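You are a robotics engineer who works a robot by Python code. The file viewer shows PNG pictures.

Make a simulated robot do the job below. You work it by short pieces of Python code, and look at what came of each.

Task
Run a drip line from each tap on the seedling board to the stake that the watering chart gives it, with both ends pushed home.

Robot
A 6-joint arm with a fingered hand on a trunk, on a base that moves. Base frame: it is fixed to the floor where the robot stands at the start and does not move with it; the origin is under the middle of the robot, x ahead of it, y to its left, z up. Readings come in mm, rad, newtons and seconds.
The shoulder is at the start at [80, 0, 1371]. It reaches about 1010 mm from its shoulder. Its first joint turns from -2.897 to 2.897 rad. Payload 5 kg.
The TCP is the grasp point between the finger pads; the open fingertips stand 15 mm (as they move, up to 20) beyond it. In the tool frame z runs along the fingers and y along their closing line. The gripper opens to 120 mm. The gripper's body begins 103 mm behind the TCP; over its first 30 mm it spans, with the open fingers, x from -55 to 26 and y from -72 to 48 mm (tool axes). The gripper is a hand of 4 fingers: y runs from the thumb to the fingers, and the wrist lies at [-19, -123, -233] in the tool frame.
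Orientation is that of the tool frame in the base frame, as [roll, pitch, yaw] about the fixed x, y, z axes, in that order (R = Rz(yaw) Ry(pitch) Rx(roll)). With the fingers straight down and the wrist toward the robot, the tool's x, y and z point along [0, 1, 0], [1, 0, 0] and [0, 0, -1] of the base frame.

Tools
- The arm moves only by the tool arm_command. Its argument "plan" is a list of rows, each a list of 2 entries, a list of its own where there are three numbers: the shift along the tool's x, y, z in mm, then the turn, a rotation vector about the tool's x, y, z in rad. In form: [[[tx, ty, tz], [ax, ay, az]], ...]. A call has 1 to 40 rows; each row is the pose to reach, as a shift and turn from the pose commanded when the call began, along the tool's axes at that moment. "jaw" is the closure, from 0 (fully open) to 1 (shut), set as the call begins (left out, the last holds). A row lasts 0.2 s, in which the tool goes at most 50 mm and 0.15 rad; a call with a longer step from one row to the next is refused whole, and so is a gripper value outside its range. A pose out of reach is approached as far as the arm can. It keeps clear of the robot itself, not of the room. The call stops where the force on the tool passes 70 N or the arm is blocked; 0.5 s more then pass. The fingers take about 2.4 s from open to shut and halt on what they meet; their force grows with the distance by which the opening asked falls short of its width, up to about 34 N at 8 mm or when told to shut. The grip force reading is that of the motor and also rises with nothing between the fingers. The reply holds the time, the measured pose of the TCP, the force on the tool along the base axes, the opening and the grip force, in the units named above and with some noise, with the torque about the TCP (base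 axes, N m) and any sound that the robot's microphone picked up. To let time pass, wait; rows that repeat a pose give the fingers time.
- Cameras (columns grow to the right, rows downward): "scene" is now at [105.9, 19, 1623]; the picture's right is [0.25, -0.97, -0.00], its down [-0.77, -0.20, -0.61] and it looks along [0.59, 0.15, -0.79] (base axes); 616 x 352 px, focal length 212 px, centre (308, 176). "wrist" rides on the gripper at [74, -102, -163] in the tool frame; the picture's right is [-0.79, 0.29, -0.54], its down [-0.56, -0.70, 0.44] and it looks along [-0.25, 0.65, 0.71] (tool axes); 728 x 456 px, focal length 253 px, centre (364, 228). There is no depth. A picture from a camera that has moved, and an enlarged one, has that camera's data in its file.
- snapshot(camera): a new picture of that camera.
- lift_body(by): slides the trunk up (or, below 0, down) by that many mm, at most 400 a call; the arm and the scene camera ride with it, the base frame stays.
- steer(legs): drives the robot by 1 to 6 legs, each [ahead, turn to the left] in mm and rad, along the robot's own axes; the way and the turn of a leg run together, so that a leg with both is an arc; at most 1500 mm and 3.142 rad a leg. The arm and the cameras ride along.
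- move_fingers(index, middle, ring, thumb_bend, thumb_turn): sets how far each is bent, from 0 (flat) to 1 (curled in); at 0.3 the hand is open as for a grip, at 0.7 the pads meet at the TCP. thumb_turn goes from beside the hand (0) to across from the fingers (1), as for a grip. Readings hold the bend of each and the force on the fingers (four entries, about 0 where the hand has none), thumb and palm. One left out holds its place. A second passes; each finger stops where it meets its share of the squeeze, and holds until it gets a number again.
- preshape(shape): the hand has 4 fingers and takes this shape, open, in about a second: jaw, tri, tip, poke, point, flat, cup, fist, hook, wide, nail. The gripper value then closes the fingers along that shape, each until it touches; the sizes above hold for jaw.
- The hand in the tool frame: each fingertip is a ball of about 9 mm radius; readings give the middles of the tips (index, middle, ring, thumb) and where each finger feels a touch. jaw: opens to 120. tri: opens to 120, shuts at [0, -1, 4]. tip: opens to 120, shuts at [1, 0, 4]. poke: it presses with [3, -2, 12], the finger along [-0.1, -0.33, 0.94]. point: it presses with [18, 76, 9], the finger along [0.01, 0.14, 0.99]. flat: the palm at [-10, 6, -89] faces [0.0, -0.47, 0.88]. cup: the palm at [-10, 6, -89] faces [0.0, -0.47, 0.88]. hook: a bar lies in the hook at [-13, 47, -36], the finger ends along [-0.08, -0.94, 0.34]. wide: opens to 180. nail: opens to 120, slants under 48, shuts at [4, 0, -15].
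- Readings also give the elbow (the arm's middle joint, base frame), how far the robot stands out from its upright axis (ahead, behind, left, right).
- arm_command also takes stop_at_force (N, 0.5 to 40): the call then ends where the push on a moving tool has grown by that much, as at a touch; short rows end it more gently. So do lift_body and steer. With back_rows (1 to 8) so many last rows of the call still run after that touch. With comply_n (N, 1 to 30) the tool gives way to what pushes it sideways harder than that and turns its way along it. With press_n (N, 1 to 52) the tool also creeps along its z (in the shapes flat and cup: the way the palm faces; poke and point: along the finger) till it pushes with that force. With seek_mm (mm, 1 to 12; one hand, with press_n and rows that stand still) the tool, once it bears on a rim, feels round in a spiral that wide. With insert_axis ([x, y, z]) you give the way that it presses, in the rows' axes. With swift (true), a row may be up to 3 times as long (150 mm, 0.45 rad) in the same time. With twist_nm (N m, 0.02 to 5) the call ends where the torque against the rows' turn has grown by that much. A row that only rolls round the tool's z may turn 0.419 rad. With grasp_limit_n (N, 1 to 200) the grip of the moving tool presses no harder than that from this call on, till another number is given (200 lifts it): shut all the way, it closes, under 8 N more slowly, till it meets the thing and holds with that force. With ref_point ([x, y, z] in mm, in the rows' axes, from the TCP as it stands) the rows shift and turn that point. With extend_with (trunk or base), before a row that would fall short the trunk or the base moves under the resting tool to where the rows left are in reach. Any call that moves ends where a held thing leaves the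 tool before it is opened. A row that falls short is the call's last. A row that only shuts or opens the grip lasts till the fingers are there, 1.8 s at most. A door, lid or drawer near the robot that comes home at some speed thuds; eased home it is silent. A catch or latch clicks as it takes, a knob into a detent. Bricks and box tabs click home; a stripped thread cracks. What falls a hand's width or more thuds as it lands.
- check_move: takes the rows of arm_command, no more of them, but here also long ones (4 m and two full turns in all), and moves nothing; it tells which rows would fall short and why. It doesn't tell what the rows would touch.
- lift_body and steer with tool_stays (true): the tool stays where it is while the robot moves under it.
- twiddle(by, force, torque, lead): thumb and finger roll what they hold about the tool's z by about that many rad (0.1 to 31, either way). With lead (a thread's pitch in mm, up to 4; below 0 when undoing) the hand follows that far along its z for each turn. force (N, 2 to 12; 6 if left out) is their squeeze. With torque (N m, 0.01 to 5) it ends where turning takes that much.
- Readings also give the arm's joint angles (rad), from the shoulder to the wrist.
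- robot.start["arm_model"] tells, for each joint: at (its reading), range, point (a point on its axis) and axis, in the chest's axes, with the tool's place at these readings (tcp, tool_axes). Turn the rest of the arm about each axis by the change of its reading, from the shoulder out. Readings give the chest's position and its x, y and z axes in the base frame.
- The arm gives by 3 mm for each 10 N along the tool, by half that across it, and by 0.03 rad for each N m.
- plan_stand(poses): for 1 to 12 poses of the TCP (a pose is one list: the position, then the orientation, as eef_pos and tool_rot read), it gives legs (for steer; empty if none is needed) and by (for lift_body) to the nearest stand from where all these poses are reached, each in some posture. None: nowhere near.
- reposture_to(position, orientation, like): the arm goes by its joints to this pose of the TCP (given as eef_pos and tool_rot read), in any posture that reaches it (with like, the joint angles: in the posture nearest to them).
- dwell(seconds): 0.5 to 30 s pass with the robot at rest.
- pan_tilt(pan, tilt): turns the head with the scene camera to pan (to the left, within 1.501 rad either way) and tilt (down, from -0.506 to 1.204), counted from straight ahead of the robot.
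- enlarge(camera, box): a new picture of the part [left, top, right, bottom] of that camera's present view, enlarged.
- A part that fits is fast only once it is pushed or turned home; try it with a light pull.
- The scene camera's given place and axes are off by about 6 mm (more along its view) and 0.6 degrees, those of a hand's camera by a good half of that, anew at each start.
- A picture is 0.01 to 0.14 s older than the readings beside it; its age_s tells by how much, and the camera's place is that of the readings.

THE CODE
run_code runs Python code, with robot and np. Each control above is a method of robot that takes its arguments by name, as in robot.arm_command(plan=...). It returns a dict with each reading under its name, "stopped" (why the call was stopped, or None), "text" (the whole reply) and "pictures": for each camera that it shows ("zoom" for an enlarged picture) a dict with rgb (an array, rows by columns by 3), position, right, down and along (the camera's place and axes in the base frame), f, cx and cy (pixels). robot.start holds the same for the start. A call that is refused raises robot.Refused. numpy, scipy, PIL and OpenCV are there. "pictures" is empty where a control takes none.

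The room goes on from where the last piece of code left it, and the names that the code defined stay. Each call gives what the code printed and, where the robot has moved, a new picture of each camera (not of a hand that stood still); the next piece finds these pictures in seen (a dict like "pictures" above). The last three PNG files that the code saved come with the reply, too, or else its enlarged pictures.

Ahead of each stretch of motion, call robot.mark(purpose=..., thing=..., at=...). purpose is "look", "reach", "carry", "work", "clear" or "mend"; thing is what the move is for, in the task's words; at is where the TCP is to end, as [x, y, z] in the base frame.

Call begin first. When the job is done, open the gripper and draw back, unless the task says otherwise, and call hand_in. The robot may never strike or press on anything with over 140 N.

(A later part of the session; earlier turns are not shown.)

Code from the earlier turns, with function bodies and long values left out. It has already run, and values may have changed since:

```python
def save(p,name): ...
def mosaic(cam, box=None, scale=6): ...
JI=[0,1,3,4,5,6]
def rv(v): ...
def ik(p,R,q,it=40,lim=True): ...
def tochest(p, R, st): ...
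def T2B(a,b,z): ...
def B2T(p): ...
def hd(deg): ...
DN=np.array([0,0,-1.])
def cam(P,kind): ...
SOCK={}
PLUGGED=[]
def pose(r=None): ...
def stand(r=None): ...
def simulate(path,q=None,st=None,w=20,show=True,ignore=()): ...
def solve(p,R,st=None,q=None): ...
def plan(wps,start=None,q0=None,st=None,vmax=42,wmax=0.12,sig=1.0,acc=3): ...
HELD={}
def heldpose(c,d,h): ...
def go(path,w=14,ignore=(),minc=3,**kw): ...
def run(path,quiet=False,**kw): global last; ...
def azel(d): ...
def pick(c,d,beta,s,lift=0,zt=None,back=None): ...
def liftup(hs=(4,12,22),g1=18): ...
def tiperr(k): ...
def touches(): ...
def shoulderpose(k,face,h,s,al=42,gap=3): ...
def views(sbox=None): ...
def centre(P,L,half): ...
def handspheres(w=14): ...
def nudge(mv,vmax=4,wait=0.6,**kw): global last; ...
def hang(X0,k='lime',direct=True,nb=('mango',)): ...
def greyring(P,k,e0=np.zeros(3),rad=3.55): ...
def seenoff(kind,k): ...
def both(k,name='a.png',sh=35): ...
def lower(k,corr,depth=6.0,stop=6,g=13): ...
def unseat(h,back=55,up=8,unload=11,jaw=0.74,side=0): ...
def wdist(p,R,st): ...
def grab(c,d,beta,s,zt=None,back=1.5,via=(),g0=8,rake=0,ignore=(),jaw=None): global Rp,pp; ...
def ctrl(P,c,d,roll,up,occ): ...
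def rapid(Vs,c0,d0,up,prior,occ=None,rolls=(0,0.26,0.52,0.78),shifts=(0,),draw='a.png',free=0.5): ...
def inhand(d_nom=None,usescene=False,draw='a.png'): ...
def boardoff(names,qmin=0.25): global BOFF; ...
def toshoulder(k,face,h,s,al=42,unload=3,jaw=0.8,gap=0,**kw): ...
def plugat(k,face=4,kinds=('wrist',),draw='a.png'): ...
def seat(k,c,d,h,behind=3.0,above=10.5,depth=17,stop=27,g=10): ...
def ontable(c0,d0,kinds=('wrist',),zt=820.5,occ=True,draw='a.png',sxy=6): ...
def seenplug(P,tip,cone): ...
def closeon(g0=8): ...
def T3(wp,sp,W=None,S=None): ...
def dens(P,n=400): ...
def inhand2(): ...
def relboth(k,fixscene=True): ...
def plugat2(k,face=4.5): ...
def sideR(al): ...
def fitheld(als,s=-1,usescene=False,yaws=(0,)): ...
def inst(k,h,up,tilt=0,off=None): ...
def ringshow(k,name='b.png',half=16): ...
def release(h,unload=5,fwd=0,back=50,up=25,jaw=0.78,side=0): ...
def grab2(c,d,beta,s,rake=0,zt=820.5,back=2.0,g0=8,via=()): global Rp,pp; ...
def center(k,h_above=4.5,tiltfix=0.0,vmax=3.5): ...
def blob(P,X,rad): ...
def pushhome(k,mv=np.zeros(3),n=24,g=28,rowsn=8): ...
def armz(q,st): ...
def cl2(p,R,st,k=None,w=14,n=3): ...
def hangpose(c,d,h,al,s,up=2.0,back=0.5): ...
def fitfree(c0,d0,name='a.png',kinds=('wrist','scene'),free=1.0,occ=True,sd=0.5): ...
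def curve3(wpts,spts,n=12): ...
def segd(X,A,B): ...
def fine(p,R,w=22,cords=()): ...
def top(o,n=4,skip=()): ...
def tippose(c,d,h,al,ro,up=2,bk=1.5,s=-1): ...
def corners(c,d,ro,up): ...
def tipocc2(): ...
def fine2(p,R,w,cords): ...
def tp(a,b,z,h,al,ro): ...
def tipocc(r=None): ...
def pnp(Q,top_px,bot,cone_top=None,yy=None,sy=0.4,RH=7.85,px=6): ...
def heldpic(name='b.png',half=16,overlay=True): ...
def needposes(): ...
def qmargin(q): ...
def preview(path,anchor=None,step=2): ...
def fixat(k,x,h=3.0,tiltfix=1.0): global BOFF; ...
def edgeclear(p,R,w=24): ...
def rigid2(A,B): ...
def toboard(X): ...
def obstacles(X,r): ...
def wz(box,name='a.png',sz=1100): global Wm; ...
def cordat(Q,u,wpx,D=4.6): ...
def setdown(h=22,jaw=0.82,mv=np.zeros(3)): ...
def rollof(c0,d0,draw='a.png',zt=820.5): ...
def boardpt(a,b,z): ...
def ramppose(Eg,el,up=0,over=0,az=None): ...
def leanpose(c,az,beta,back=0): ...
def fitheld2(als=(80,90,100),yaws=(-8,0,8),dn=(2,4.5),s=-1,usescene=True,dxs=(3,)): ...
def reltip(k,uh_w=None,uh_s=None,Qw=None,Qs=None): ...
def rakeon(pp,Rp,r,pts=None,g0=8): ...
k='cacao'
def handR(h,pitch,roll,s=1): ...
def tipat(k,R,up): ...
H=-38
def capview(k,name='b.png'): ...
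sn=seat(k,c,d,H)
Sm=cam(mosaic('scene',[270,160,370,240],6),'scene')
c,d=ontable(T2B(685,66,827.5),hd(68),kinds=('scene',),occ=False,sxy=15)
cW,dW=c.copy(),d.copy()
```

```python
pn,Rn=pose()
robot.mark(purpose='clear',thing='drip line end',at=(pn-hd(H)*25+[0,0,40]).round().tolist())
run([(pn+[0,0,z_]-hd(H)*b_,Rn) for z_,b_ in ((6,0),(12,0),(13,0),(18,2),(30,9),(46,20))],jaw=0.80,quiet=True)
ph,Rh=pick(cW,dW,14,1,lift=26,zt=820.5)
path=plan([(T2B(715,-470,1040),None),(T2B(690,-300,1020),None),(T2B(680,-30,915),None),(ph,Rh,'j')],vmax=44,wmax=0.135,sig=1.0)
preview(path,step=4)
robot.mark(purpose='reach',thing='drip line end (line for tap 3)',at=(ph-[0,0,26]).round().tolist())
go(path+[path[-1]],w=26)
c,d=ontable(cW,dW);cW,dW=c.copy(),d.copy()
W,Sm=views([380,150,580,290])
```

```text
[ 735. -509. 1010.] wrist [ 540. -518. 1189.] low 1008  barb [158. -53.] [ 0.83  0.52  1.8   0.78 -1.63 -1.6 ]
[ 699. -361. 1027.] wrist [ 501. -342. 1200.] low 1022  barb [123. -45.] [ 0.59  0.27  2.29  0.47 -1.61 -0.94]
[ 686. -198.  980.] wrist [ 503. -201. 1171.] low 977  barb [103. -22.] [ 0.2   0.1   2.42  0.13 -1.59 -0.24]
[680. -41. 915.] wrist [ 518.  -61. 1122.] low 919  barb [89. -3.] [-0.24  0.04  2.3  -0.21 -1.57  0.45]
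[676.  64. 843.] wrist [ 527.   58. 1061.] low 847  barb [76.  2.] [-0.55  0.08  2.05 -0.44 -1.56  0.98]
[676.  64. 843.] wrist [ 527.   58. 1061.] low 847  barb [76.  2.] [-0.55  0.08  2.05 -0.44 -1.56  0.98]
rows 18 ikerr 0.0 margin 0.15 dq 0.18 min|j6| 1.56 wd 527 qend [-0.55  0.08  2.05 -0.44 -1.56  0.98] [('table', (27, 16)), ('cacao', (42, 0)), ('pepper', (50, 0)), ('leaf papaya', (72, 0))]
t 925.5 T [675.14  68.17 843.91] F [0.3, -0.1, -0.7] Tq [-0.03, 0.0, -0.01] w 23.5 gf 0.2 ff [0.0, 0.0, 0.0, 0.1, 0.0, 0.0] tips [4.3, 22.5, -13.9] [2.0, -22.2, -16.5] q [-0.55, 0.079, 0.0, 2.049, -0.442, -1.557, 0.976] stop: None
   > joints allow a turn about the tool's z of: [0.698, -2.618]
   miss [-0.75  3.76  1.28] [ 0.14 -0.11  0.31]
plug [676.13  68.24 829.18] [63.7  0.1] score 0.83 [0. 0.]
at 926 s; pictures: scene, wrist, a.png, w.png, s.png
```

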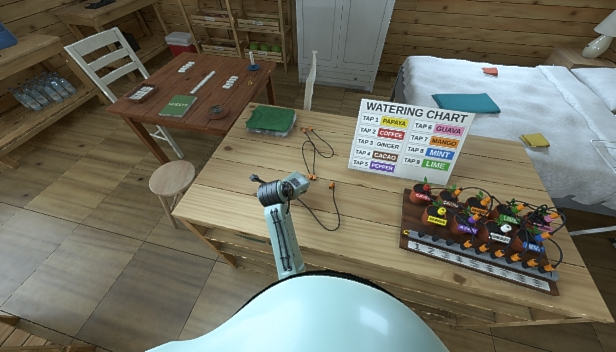

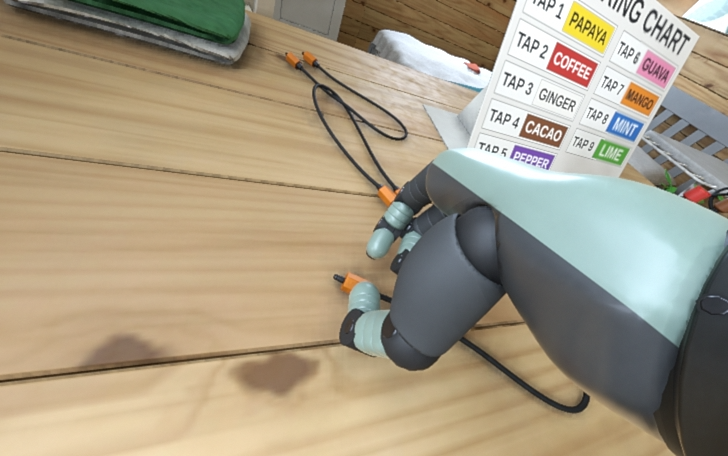

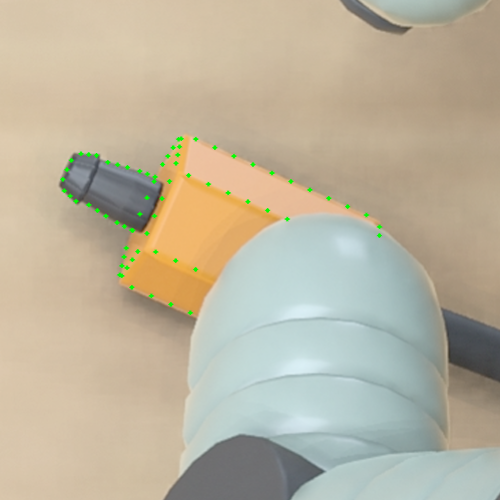

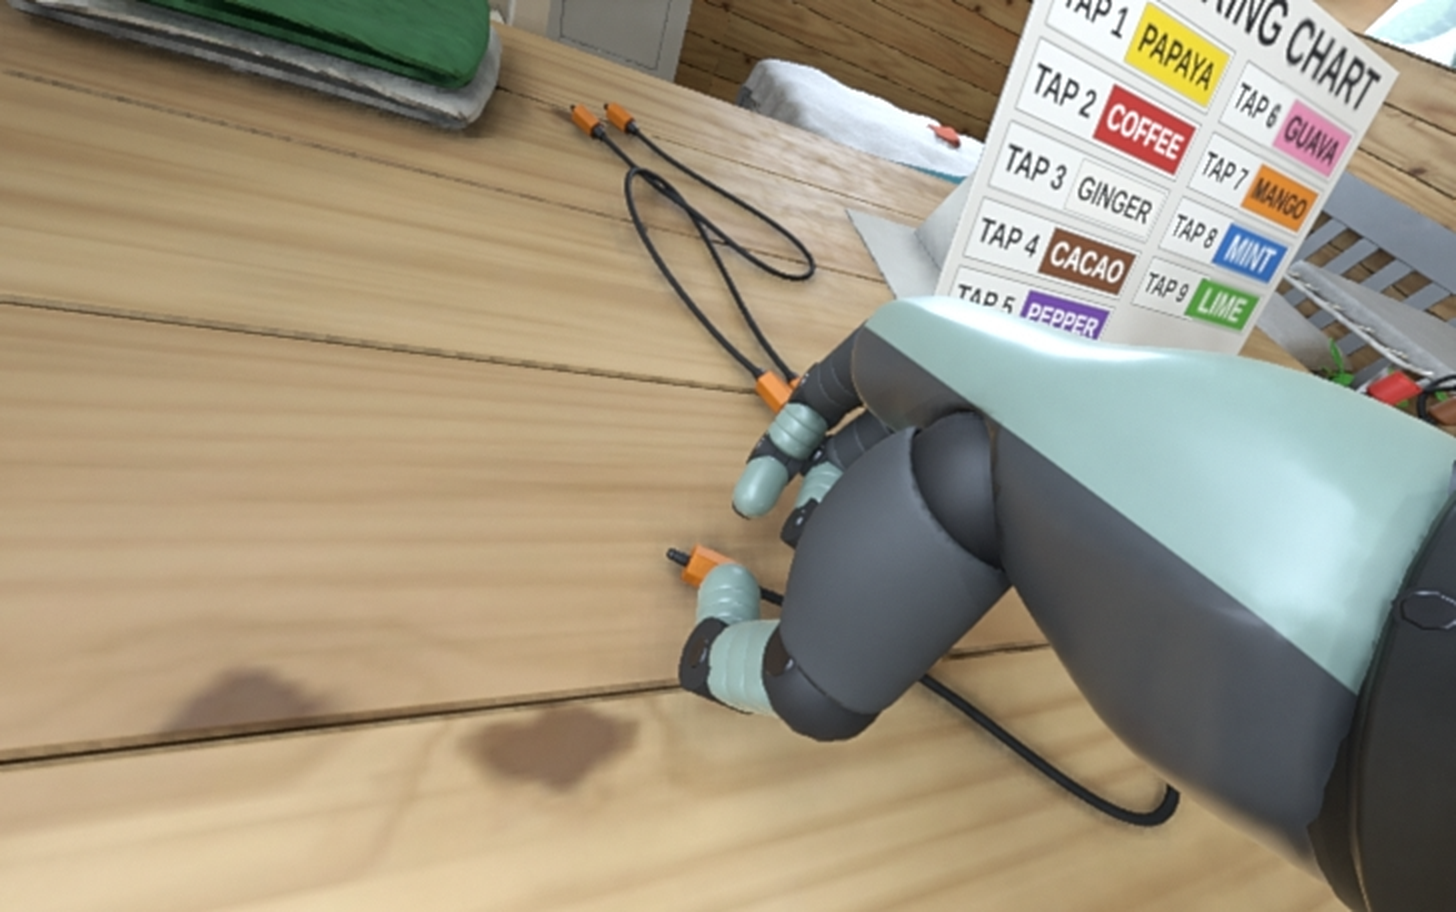

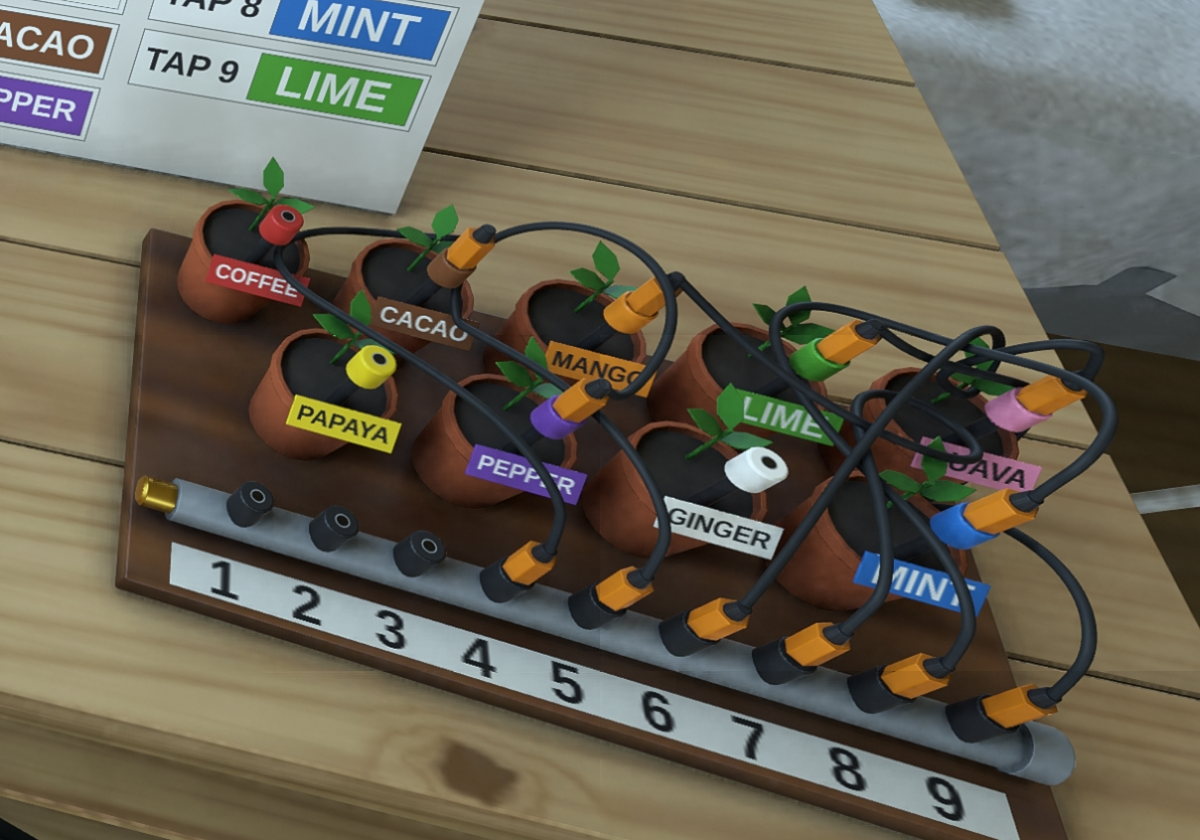

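```python
ok=grab2(cW,dW,16,1,back=3.0)
if ok:
    liftup(hs=(4,12,24),g1=18);touches();fitheld2(als=(72,80,88),yaws=(-6,0),dn=(0.5,4),s=1,usescene=False,dxs=(2.5,))
```

```text
rows 5 ikerr 0.0 margin 0.46 dq 0.03 min|j6| 1.46 wd 471 qend [-0.54  0.04  2.   -0.43 -1.46  1.04] [('chart', (243, 4)), ('shirt', (293, 0)), ('board', (343, 4)), ('pipe', (360, 4))]
down: off [-0.67  1.21 -1.63] F [-1.5, -0.9, 3.0] [0.0, 0.0, 0.1, 0.1, 3.7, 0.0] ['mean force: [-0.18, 0.01, 0.92]', 'touch: [-, -, -, [-3.3, -21.4, -7.9]]']
gap 29.3 [4.5, 0.0, 0.0, 0.1, 5.1, 0.0] ['touch: [[4.2, 6.0, -12.8], -, -, [2.6, -9.6, -13.1]]']
t 931.3 T [675.44  65.21 838.24] F [0.1, 0.1, 0.2] Tq [-0.03, 0.02, -0.02] w 5.7 gf 7.4 ff [7.2, 0.0, 0.1, 0.0, 7.3, 0.0] tips [5.7, 10.2, -14.6] [3.1, -15.5, -16.6] q [-0.538, 0.056, 0.0, 2.047, -0.428, -1.515, 1.011] stop: None
   > touch: [[1.7, 4.2, -8.6], -, -, [1.9, -8.6, -9.5]]
   > joints allow a turn about the tool's z of: [0.698, -2.618]
   miss [-0.44 -0.59  1.14] [-0.01 -0.02  0.07]
   touch offsets [-4. -6.  6.] [-1.2  6.9  7.1]
[0.83, 0.83, 0.83, 0.83, 0.85] held c [  4.78  -2.37 -10.8 ] rel. tips [0.38 0.28 4.8 ] alpha 74.2 yaw 1.8 roll 6 score 0.83 off [0. 0.] tip [24.02 -1.76 -5.37]
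at 931 s; pictures: scene, wrist, a.png
```

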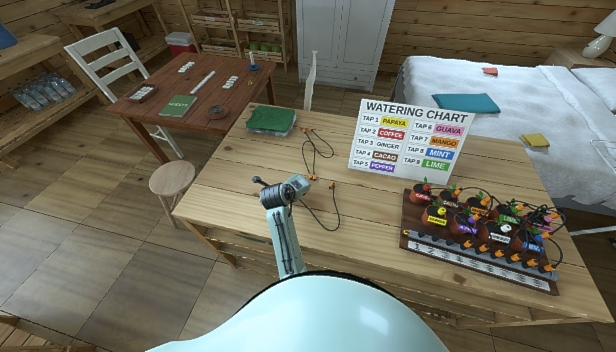

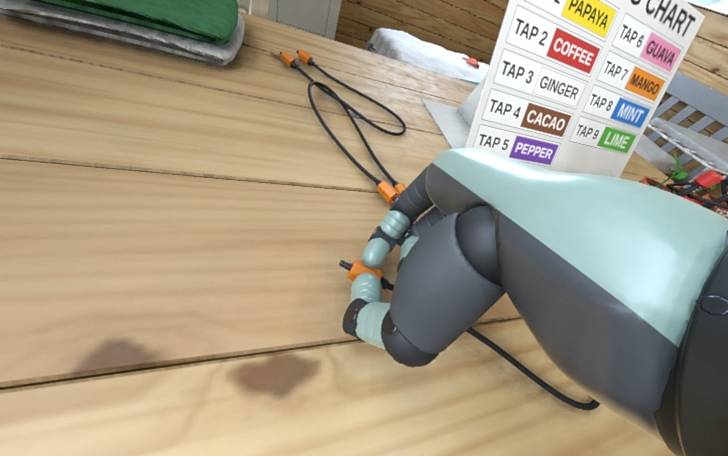

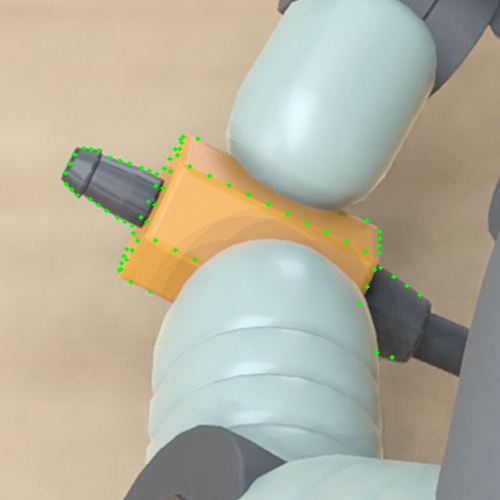

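```python
k='t3';BOFF=T2B(0.4,-1.2,0);H=-42
for H_ in (-30,-36,-42,-50): print(H_,cl2(*inst(k,H_,4),stand(),k=k,w=12),cl2(*shoulderpose(k,4,H_,1,al=42,gap=0),stand(),k=k,w=24))
p1,R1=heldpose(T2B(610,-330,950),DN,hd(-62))
path=plan([(T2B(672,20,900),None),(T2B(655,-120,960),None),(p1,R1,'j')],vmax=30,wmax=0.11,sig=1.0)
preview(path,step=3)
robot.mark(purpose='carry',thing='drip line end to tap 3',at=inst(k,H,20)[0].round().tolist())
go(path+[path[-1]],w=14,grasp_limit_n=22);touches()
W,Sm=views([270,140,510,280])
```

```text
-30 (array([ 1.17,  0.09,  1.79,  1.27, -1.42, -2.63]), [('t4', 7.2), ('t2', 7.5), ('t1', 14.1)]) (array([ 1.09,  0.34,  1.78,  0.99, -1.78, -1.99]), [('t4', 6.1), ('pot papaya', 33.2), ('t2', 33.3)])
-36 (array([ 1.15,  0.04,  1.86,  1.21, -1.31, -2.58]), [('t2', 7.5), ('t4', 11.0), ('t1', 12.5)]) (array([ 1.08,  0.3 ,  1.84,  0.94, -1.71, -1.91]), [('t4', 9.7), ('pot papaya', 31.9), ('t2', 34.0)])
-42 (array([ 1.11, -0.01,  1.91,  1.15, -1.18, -2.52]), [('t2', 7.5), ('t1', 12.3), ('t4', 14.7)]) (array([ 1.07,  0.26,  1.9 ,  0.88, -1.64, -1.84]), [('t4', 12.8), ('pot papaya', 30.9), ('t2', 34.9)])
-50 (array([ 1.05, -0.07,  1.98,  1.03, -1.02, -2.41]), [('t2', 7.8), ('t1', 11.3), ('pot papaya', 18.5)]) (array([ 1.04,  0.21,  1.97,  0.79, -1.55, -1.73]), [('t4', 17.0), ('papaya', 27.9), ('pot papaya', 29.7)])
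[675.  61. 844.] wrist [ 519.   48. 1057.] low 849  barb [61.  0.] [-0.53  0.05  2.07 -0.43 -1.51  0.97]
[672.  22. 892.] wrist [ 489.    3. 1082.] low 891  barb [72. -4.] [-0.46 -0.03  2.25 -0.39 -1.39  0.66]
[665. -41. 926.] wrist [ 460.  -48. 1094.] low 918  barb [ 80. -15.] [-0.34 -0.13  2.38 -0.35 -1.26  0.28]
[ 656. -108.  953.] wrist [ 436.  -90. 1098.] low 940  barb [ 82. -30.] [-0.2  -0.21  2.47 -0.3  -1.13 -0.08]
[ 645. -177.  958.] wrist [ 421. -125. 1087.] low 945  barb [ 81. -48.] [-0.06 -0.28  2.49 -0.25 -1.   -0.45]
[ 633. -246.  955.] wrist [ 412. -159. 1069.] low 938  barb [ 79. -66.] [ 0.1  -0.33  2.47 -0.21 -0.88 -0.81]
[ 622. -316.  952.] wrist [ 408. -192. 1046.] low 912  barb [ 76. -84.] [ 0.25 -0.35  2.41 -0.17 -0.75 -1.17]
[ 618. -339.  952.] wrist [ 407. -204. 1037.] low 904  barb [-33.  nan] [ 0.31 -0.35  2.38 -0.15 -0.7  -1.29]
rows 22 ikerr 0.0 margin 0.08 dq 0.13 min|j6| 0.70 wd 451 qend [ 0.31 -0.35  2.38 -0.15 -0.7  -1.29] [('table', (29, 0)), ('pipe', (91, 21)), ('t1', (99, 21)), ('board', (113, 21))]
NOT RUN would fall short: row 15, 16, 17, 18, 19, 20, 21, 22 (row 15: the arm would meet the robot's body; short by 17.0 mm and 0.07 rad; no clear posture reaches the last pose from here; it does with the base -100.0 mm ahead and 0.0 to the left; it does with the tool turned by [-0.052, 0.035, -0.244] rad about the base axes; with extend_with the robot looks for a place from which the rows are in reach)
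Traceback (most recent call last):
  File "code457", line 8, in <module>
    go(path+[path[-1]],w=14,grasp_limit_n=22);touches()
    ~~^^^^^^^^^^^^^^^^^^^^^^^^^^^^^^^^^^^^^^^
  File "code33", line 6, in go
    print('NOT RUN',txt.split('\n')[0]);raise RuntimeError('path')
                                        ^^^^^^^^^^^^^^^^^^^^^^^^^^
RuntimeError: path
at 931 s; pictures: scene, wrist
```

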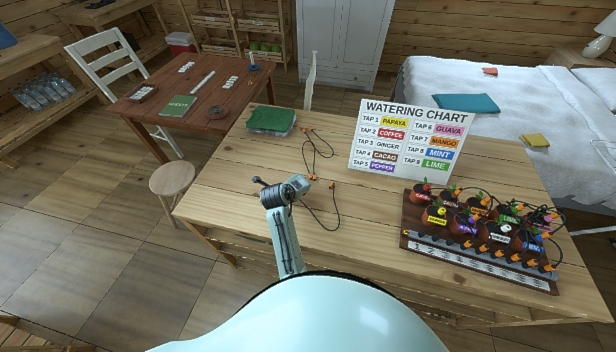

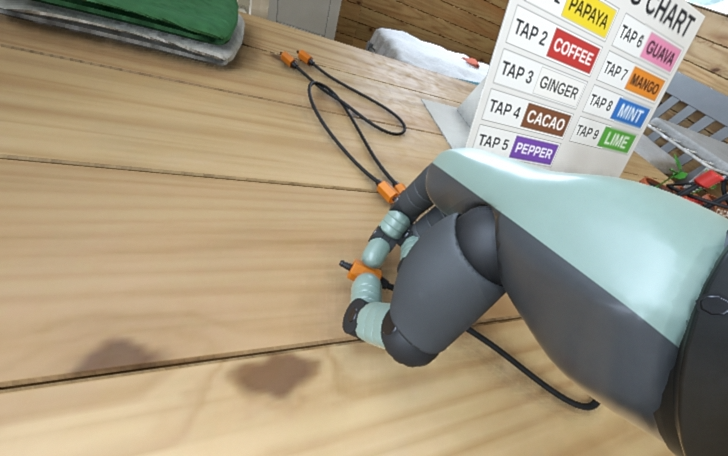

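```python
p1,R1=heldpose(T2B(630,-345,950),DN,hd(-80))
path=plan([(T2B(674,20,900),None),(T2B(665,-120,958),None),(p1,R1,'j')],vmax=30,wmax=0.11,sig=1.0)
preview(path,step=3)
pe,Re=inst(k,H,9+16);q1=solve(p1,R1)
path2=plan([(T2B(632,-440,975),None),(T2B(610,-505,955),None),(pe,Re,'j')],start=(p1,R1),q0=q1,vmax=20,wmax=0.1,sig=0.8)
q=q1
for p,R in path2[::2]: q,_=ik(*tochest(p,R,stand()),q);print(B2T(p).round(),q[JI],np.round(azel(R@HELD['d'])))
simulate(path2,q=q1,w=14)
go(path+[path[-1]],w=14,grasp_limit_n=22);touches()
W,Sm=views([270,140,510,280])
```

```text
[675.  60. 846.] wrist [ 519.   49. 1058.] low 850  barb [61.  0.] [-0.54  0.05  2.07 -0.44 -1.51  0.98]
[673.  10. 900.] wrist [ 485.   11. 1085.] low 898  barb [68. -6.] [-0.49 -0.03  2.25 -0.5  -1.42  0.69]
[668. -68. 936.] wrist [ 462.  -31. 1097.] low 927  barb [ 70. -19.] [-0.39 -0.11  2.37 -0.56 -1.32  0.37]
[ 662. -144.  956.] wrist [ 451.  -66. 1095.] low 943  barb [ 68. -36.] [-0.28 -0.16  2.42 -0.62 -1.22  0.06]
[ 652. -217.  955.] wrist [ 453.  -96. 1079.] low 943  barb [ 65. -54.] [-0.17 -0.2   2.4  -0.68 -1.13 -0.21]
[ 643. -287.  953.] wrist [ 462. -127. 1060.] low 927  barb [ 60. -72.] [-0.04 -0.21  2.34 -0.73 -1.04 -0.48]
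[ 635. -348.  952.] wrist [ 475. -158. 1040.] low 906  barb [ 57. -88.] [ 0.07 -0.2   2.27 -0.78 -0.96 -0.71]
[ 635. -356.  952.] wrist [ 476. -163. 1037.] low 904  barb [147.  nan] [ 0.09 -0.19  2.26 -0.78 -0.95 -0.73]
[ 634. -362.  953.] [ 0.12 -0.19  2.27 -0.72 -0.96 -0.79] [137. -89.]
[ 633. -394.  962.] [ 0.29 -0.15  2.32 -0.4  -0.99 -1.08] [142. -85.]
[ 631. -432.  971.] [ 0.51 -0.1   2.34 -0.02 -1.05 -1.42] [154. -82.]
[ 622. -469.  966.] [ 0.74 -0.07  2.3   0.37 -1.1  -1.77] [169. -81.]
[ 611. -503.  951.] [ 0.95 -0.03  2.18  0.76 -1.15 -2.12] [-176.  -84.]
[ 606. -520.  925.] [ 1.09 -0.    2.    1.07 -1.2  -2.41] [-169.  -89.]
rows 12 ikerr 0.0 margin 0.23 dq 0.20 min|j6| 0.96 wd 483 qend [ 1.11  0.    1.96  1.13 -1.21 -2.46] [('t4', (20, 11)), ('t2', (29, 11)), ('t3', (29, 11)), ('papaya', (31, 7))]
rows 21 ikerr 0.0 margin 0.15 dq 0.11 min|j6| 0.95 wd 450 qend [ 0.09 -0.19  2.26 -0.78 -0.95 -0.73] [('table', (30, 0)), ('pipe', (87, 20)), ('t1', (94, 20)), ('pot papaya', (104, 20))]
t 935.8 T [ 632.74 -356.76  949.47] F [-0.4, 0.3, 0.7] Tq [-0.01, 0.0, 0.03] w 3.4 gf 9.5 ff [11.4, 0.1, 0.0, 0.0, 11.0, 0.1] tips [5.4, 10.0, -13.1] [4.1, -14.6, -16.4] q [0.084, -0.194, 0.0, 2.253, -0.791, -0.955, -0.731] stop: None
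   > touch: [[3.0, 3.3, -9.3], -, -, [2.8, -9.1, -8.7]]
   > joints allow a turn about the tool's z of: [2.618, -1.396]
   miss [-1.77 -0.7  -2.12] [-0.17  0.2  -0.02]
   touch offsets [-2.4 -6.7  3.8] [-1.3  5.5  7.7]
at 936 s; pictures: scene, wrist, w.png, s.png
```

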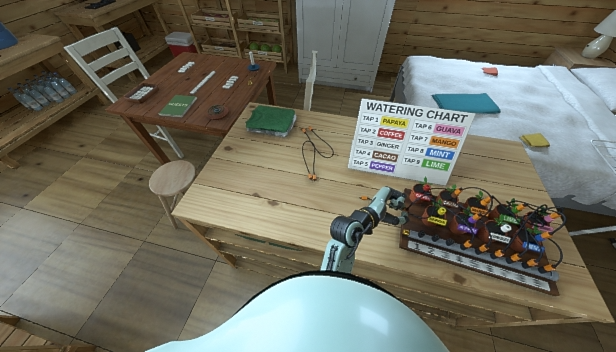

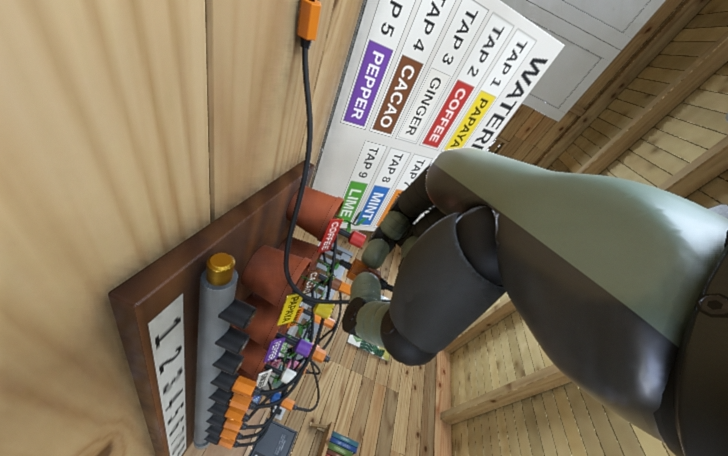

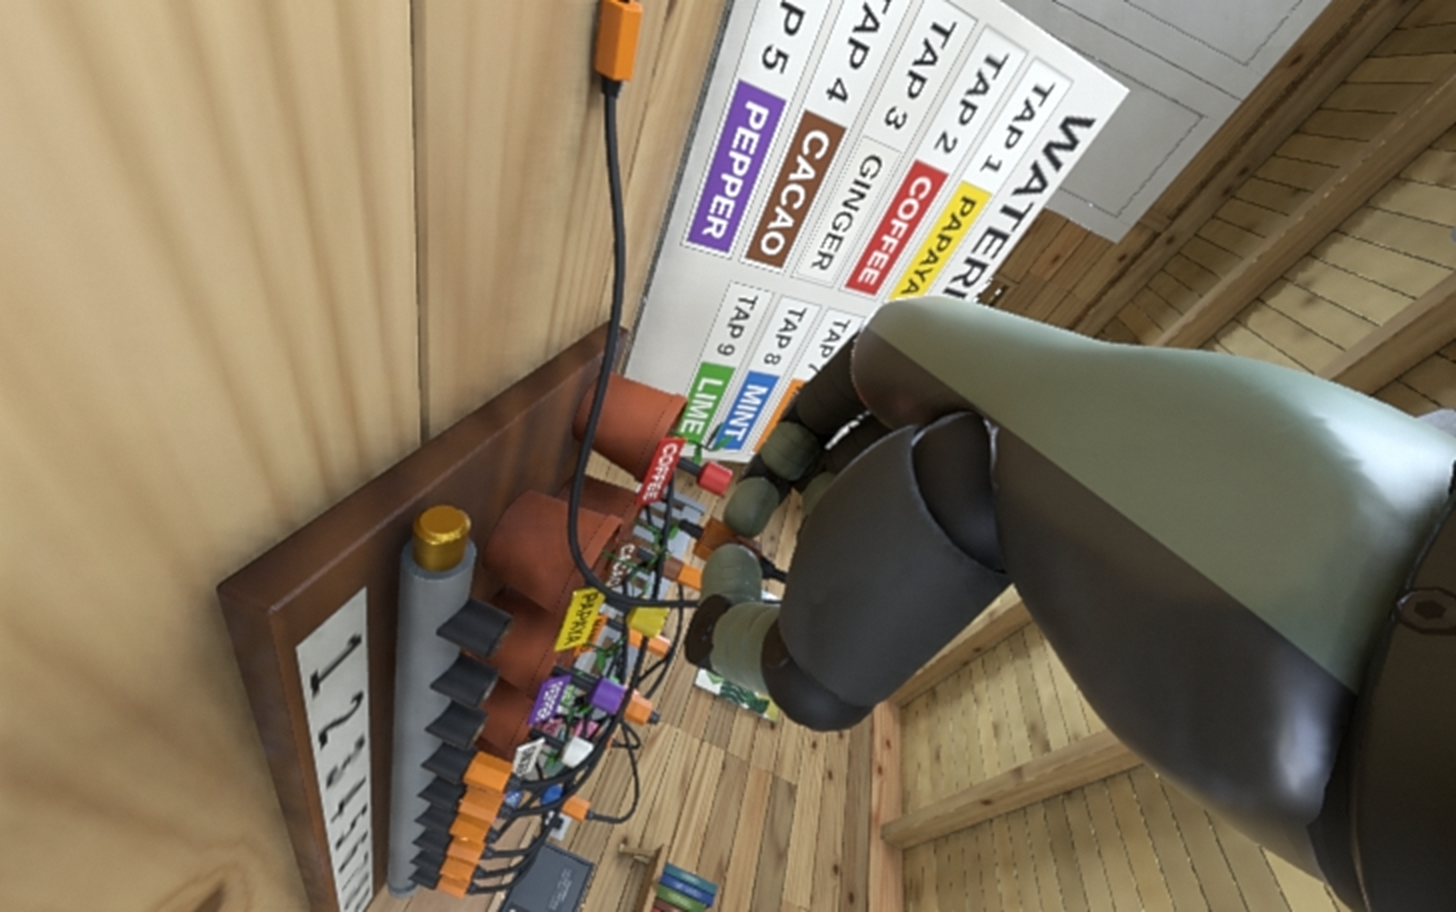

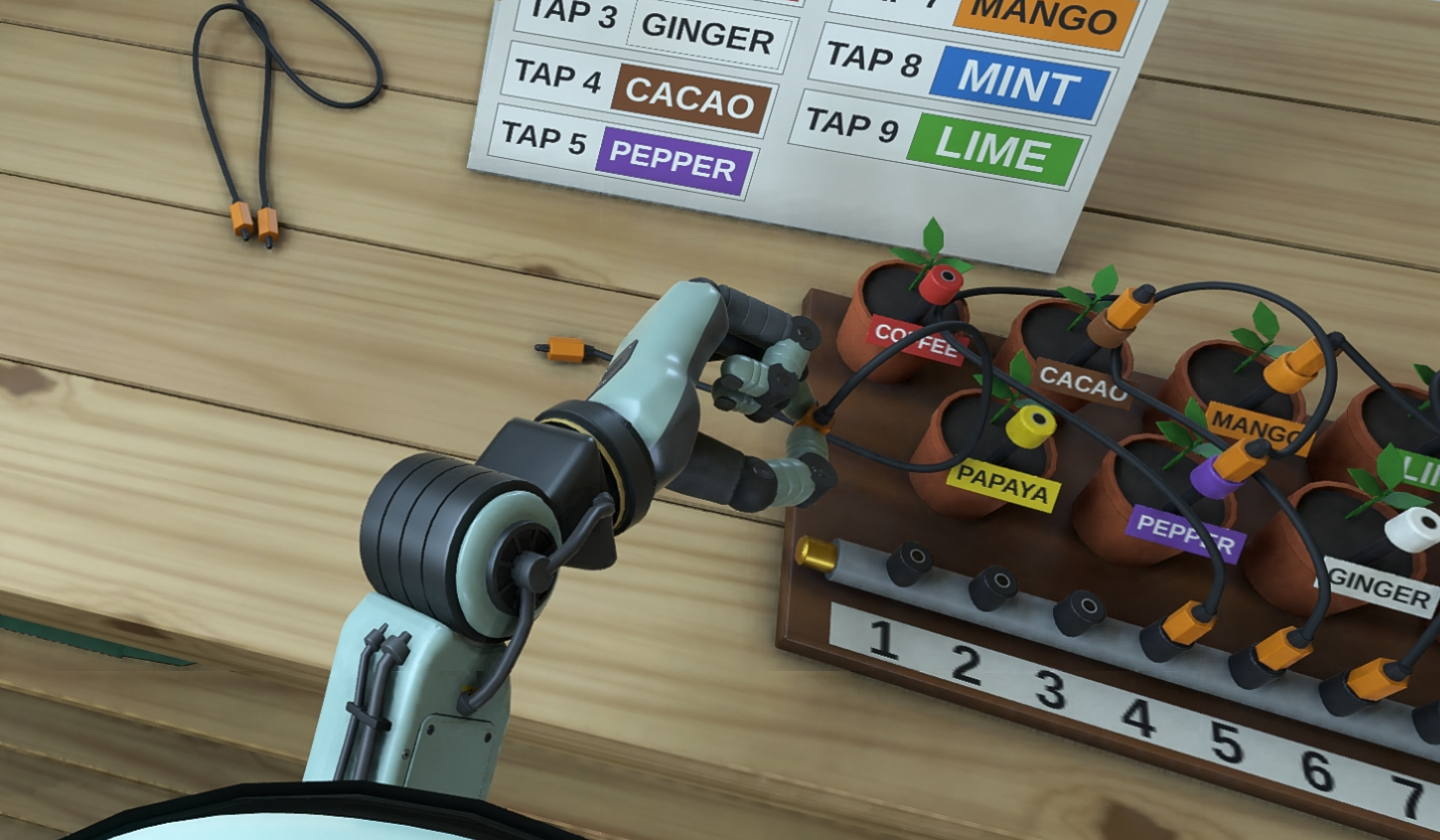

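```python
fitheld2(als=(70,80,90),yaws=(-6,4),dn=(4,),s=1,usescene=True,dxs=(1,))
p,R=pose();print(azel(R@HELD['d']))
for H_ in (-36,-42,-50):
  for tl in (0,5): print(H_,tl,'el %.0f'%azel(inst(k,H_,4,tilt=tl)[1][:,2])[1],cl2(*inst(k,H_,4,tilt=tl),stand(),k=k,w=12))
```

```text
[0.58, 0.7, 0.74, 0.74, 0.77] held c [ 4.64 -1.48 -8.79] rel. tips [-0.11  0.82  5.96] alpha 78.0 yaw 2.6 roll 6 score 0.76 off [ 1.33 -1.5 ] tip [24.18 -0.56 -4.63]
(np.float64(91.2), np.float64(-86.2))
-36 0 el -12 (array([ 1.16,  0.02,  1.84,  1.26, -1.28, -2.67]), [('t2', 5.4), ('t1', 10.3), ('t4', 13.2)])
-36 5 el -17 (array([ 1.14,  0.05,  1.87,  1.19, -1.33, -2.55]), [('t2', 7.9), ('t4', 10.8), ('t1', 13.3)])
-42 0 el -12 (array([ 1.12, -0.03,  1.9 ,  1.2 , -1.15, -2.62]), [('t2', 5.4), ('t1', 9.6), ('t4', 17.0)])
-42 5 el -17 (array([ 1.11,  0.  ,  1.92,  1.12, -1.21, -2.49]), [('t2', 7.9), ('t1', 13.2), ('t4', 14.7)])
-50 0 el -12 (array([ 1.05, -0.09,  1.96,  1.1 , -0.97, -2.53]), [('t2', 5.5), ('t1', 7.6), ('pot papaya', 20.3)])
-50 5 el -17 (array([ 1.05, -0.06,  1.99,  1.  , -1.04, -2.38]), [('t2', 8.1), ('t1', 12.2), ('t4', 19.1)])
at 936 s; pictures: a.png
```

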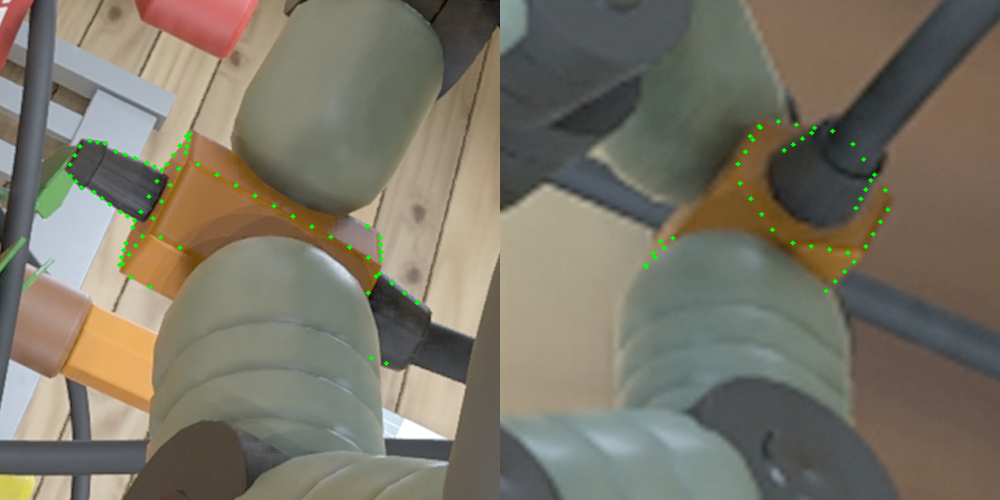

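```python
H=-42;pe,Re=inst(k,H,9+14,tilt=2)
path=plan([(T2B(618,-425,955),None),(T2B(604,-495,945),None),(pe,Re,'j')],vmax=17,wmax=0.09,sig=0.8)
preview(path,step=2)
go(path+[path[-1]],w=12);touches()
W,Sm=views([300,150,540,290])
```

```text
[ 632. -362.  950.] wrist [ 473. -171. 1041.] low 907  barb [103. -86.] [ 0.12 -0.2   2.27 -0.72 -0.95 -0.79]
[ 626. -389.  952.] wrist [ 463. -213. 1063.] low 927  barb [127. -81.] [ 0.27 -0.18  2.32 -0.43 -0.99 -1.06]
[ 619. -421.  954.] wrist [ 444. -266. 1078.] low 941  barb [141. -78.] [ 0.48 -0.15  2.35 -0.07 -1.03 -1.39]
[ 612. -454.  951.] wrist [ 421. -323. 1078.] low 940  barb [152. -77.] [ 0.69 -0.12  2.32  0.29 -1.08 -1.72]
[ 606. -486.  945.] wrist [ 393. -382. 1062.] low 926  barb [162. -80.] [ 0.9  -0.08  2.23  0.64 -1.12 -2.05]
[ 604. -512.  929.] wrist [ 368. -440. 1024.] low 890  barb [164. -85.] [ 1.06 -0.03  2.06  0.99 -1.17 -2.37]
[ 604. -523.  919.] wrist [ 358. -466.  999.] low 867  barb [138. -88.] [ 1.12 -0.01  1.96  1.15 -1.2  -2.51]
[ 604. -523.  919.] wrist [ 358. -466.  999.] low 867  barb [138. -88.] [ 1.12 -0.01  1.96  1.15 -1.2  -2.51]
rows 14 ikerr 0.0 margin 0.22 dq 0.18 min|j6| 0.95 wd 485 qend [ 1.12 -0.01  1.96  1.15 -1.2  -2.51] [('t4', (21, 13)), ('t2', (25, 12)), ('t3', (26, 12)), ('t1', (28, 13))]
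t 938.8 T [ 604.83 -524.93  917.51] F [0.1, 0.3, -1.1] Tq [-0.01, -0.01, 0.01] w 3.8 gf 9.8 ff [10.9, 0.1, 0.0, 0.0, 10.1, 0.0] tips [5.2, 10.2, -14.1] [4.1, -14.6, -16.4] q [1.112, -0.009, 0.0, 1.957, 1.147, -1.19, -2.515] stop: None
   > touch: [[2.5, 3.6, -8.3], -, -, [4.3, -8.8, -9.8]]
   > joints allow a turn about the tool's z of: [1.571, -1.222]
   miss [ 1.31 -1.93 -1.07] [-0.04  0.02 -0.09]
   touch offsets [-2.7 -6.6  5.8] [0.2 5.8 6.6]
at 940 s; pictures: scene, wrist, w.png, s.png
```

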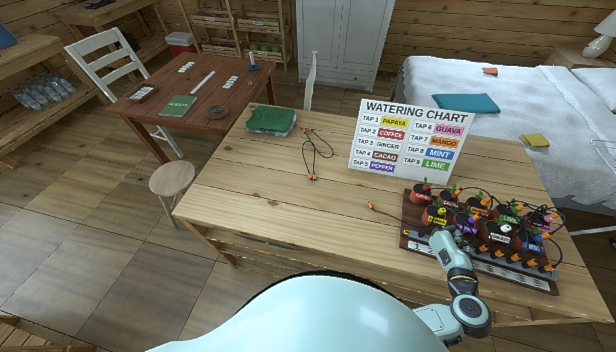

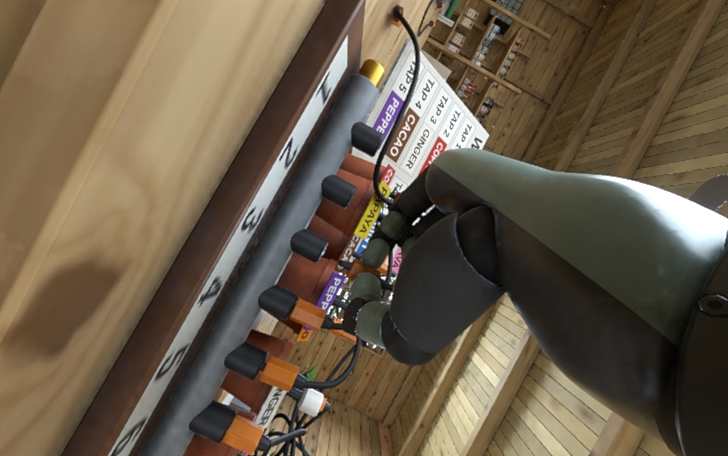

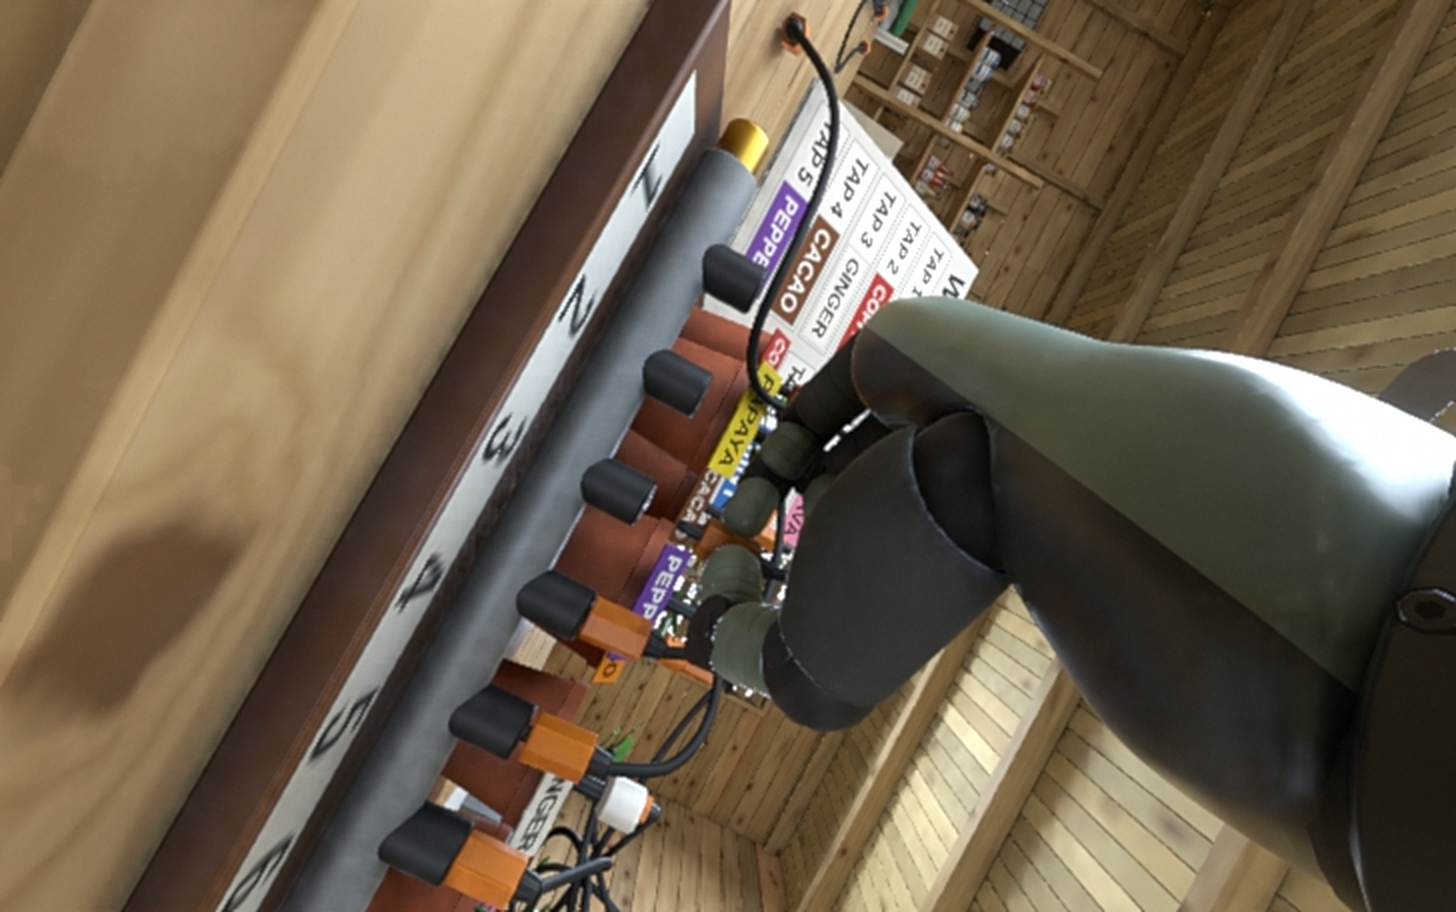

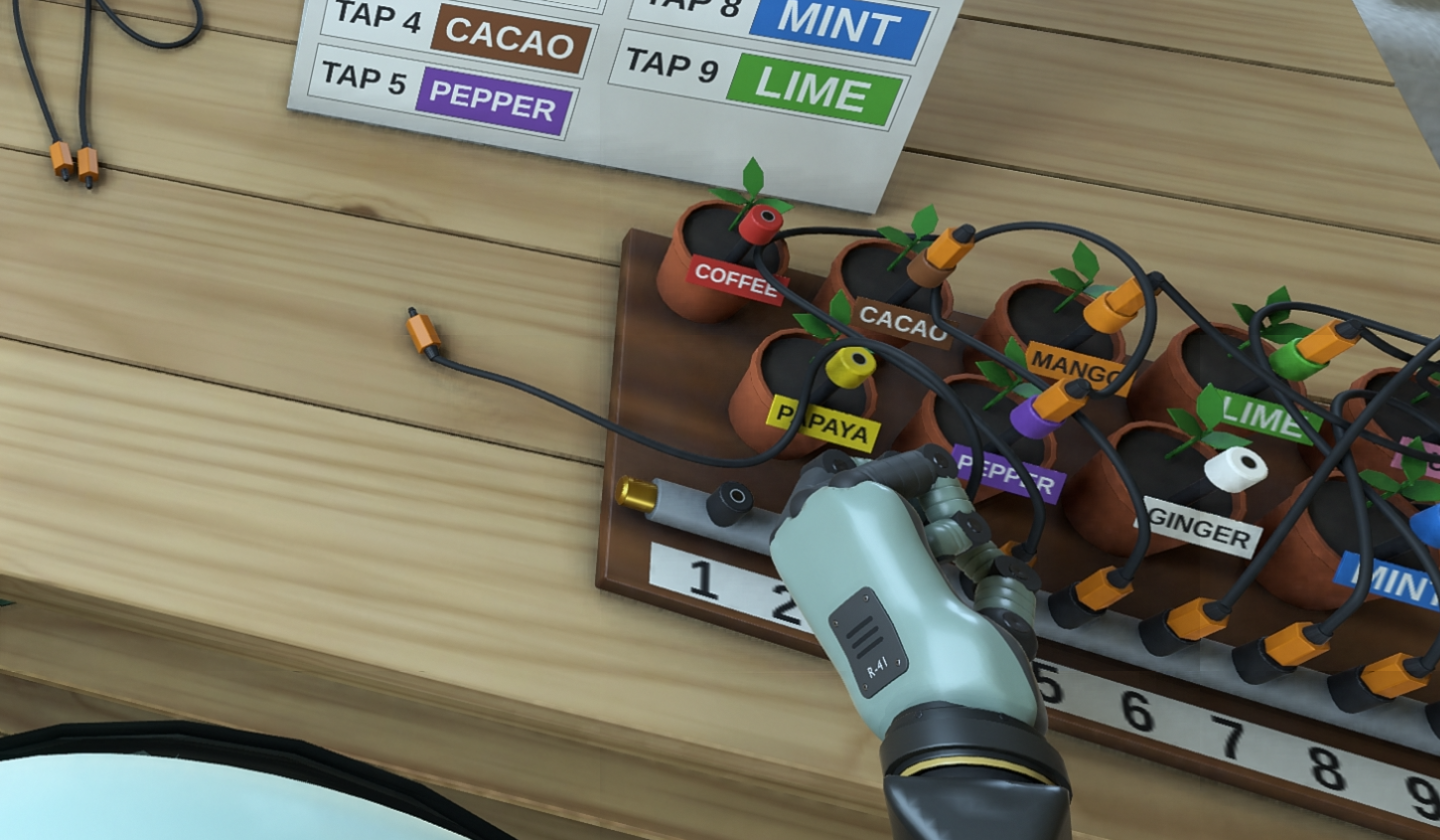

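```python
fitheld2(als=(76,84),yaws=(-3,4),dn=(5,),s=1,usescene=False,dxs=(1,))
boardoff(['t3','t1','t2','t4','t5','t6'])
p,R=pose();print('dir',azel(R@HELD['d']),'tiperr',B2T(tiperr(k)));Qa=capview(k)
```

```text
[0.73, 0.74, 0.74, 0.74] held c [ 5.22 -1.79 -8.98] rel. tips [0.57 0.41 6.27] alpha 80.4 yaw -0.1 roll 1 score 0.74 off [0. 0.] tip [24.94 -1.83 -5.63]
  board offset [ 0.2  -2.62  0.  ] [('t3', np.float64(-2.55), np.float64(0.01), np.float64(0.35), 81), ('t1', np.float64(-2.75), np.float64(-0.2), np.float64(0.9), 108), ('t2', np.float64(-2.75), np.float64(-0.13), np.float64(0.33), 95), ('t4', np.float64(-2.45), np.float64(-0.1), np.float64(0.43), 68), ('t5', np.float64(-2.2), np.float64(-0.13), np.float64(0.26), 56), ('t6', np.float64(-1.7), np.float64(0.07), np.float64(0.4), 47)]
dir (np.float64(170.7), np.float64(-84.8)) tiperr [-0.21 -0.71 12.5 ]
at 940 s; pictures: a.png, b.png
```

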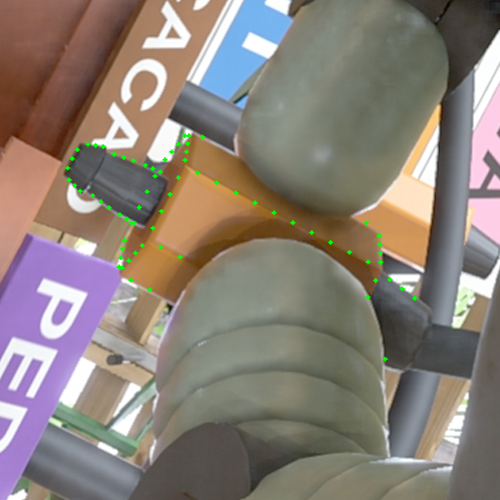

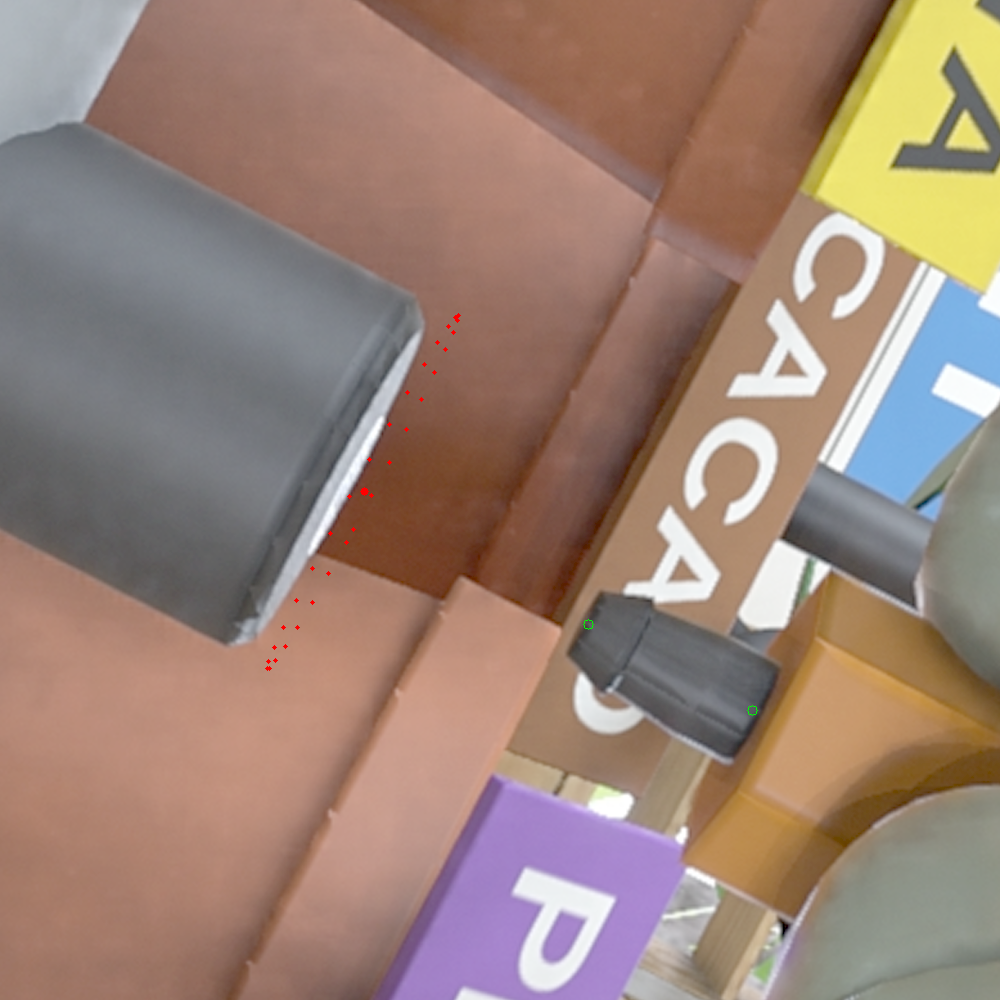

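```python
BOFF=BOFF+[0,0,-1.1]
pn,Rn=pose();tip=HELD['c']+20*HELD['d'];d=Rn@HELD['d'];R1=rv(np.cross(d,DN)*0.6)@Rn@rv(np.array([0,0,np.radians(2.5)]))
p1=SOCK[k]+BOFF+[0,0,3.0]-R1@tip;print(cl2(p1-[0,0,10],R1,stand(),k=k,w=12))
robot.mark(purpose='work',thing='drip line end into tap 3',at=(p1-[0,0,12]).round().tolist())
path=plan([(p1+(pn-p1)*[0.15,0.15,0.5],R1),(p1,R1)],vmax=3.5,wmax=0.04,sig=0.3);run(path+[path[-1]],quiet=True)
fitheld2(als=(80,),yaws=(0,),dn=(5.5,),s=1,usescene=False,dxs=(1,));boardoff(['t3','t1','t2','t4','t5','t6']);BOFF=BOFF+[0,0,-1.1]
p,R=pose();print('dir',azel(R@HELD['d']),'tiperr',B2T(tiperr(k)));Qa=capview(k)
```

```text
(array([ 1.13, -0.03,  1.86,  1.28, -1.13, -2.64]), [('t2', 5.6), ('t1', 10.9), ('t4', 15.8)])
[0.78] held c [ 5.28 -1.99 -9.8 ] rel. tips [0.63 0.21 5.45] alpha 74.5 yaw 3.1 roll 3 score 0.77 off [0. 0.] tip [24.52 -0.9  -4.46]
  board offset [-0.02 -1.83  0.  ] [('t3', np.float64(-1.8), np.float64(0.01), np.float64(0.43), 80), ('t1', np.float64(-2.0), np.float64(-0.26), np.float64(0.71), 107), ('t2', np.float64(-1.75), np.float64(0.07), np.float64(0.43), 94), ('t4', np.float64(-1.8), np.float64(-0.11), np.float64(0.46), 67), ('t5', np.float64(-1.6), np.float64(-0.08), np.float64(0.4), 55)]
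dir (np.float64(9.5), np.float64(-83.7)) tiperr [ 1.91 -0.07  5.04]
at 943 s; pictures: scene, wrist, a.png, b.png
```

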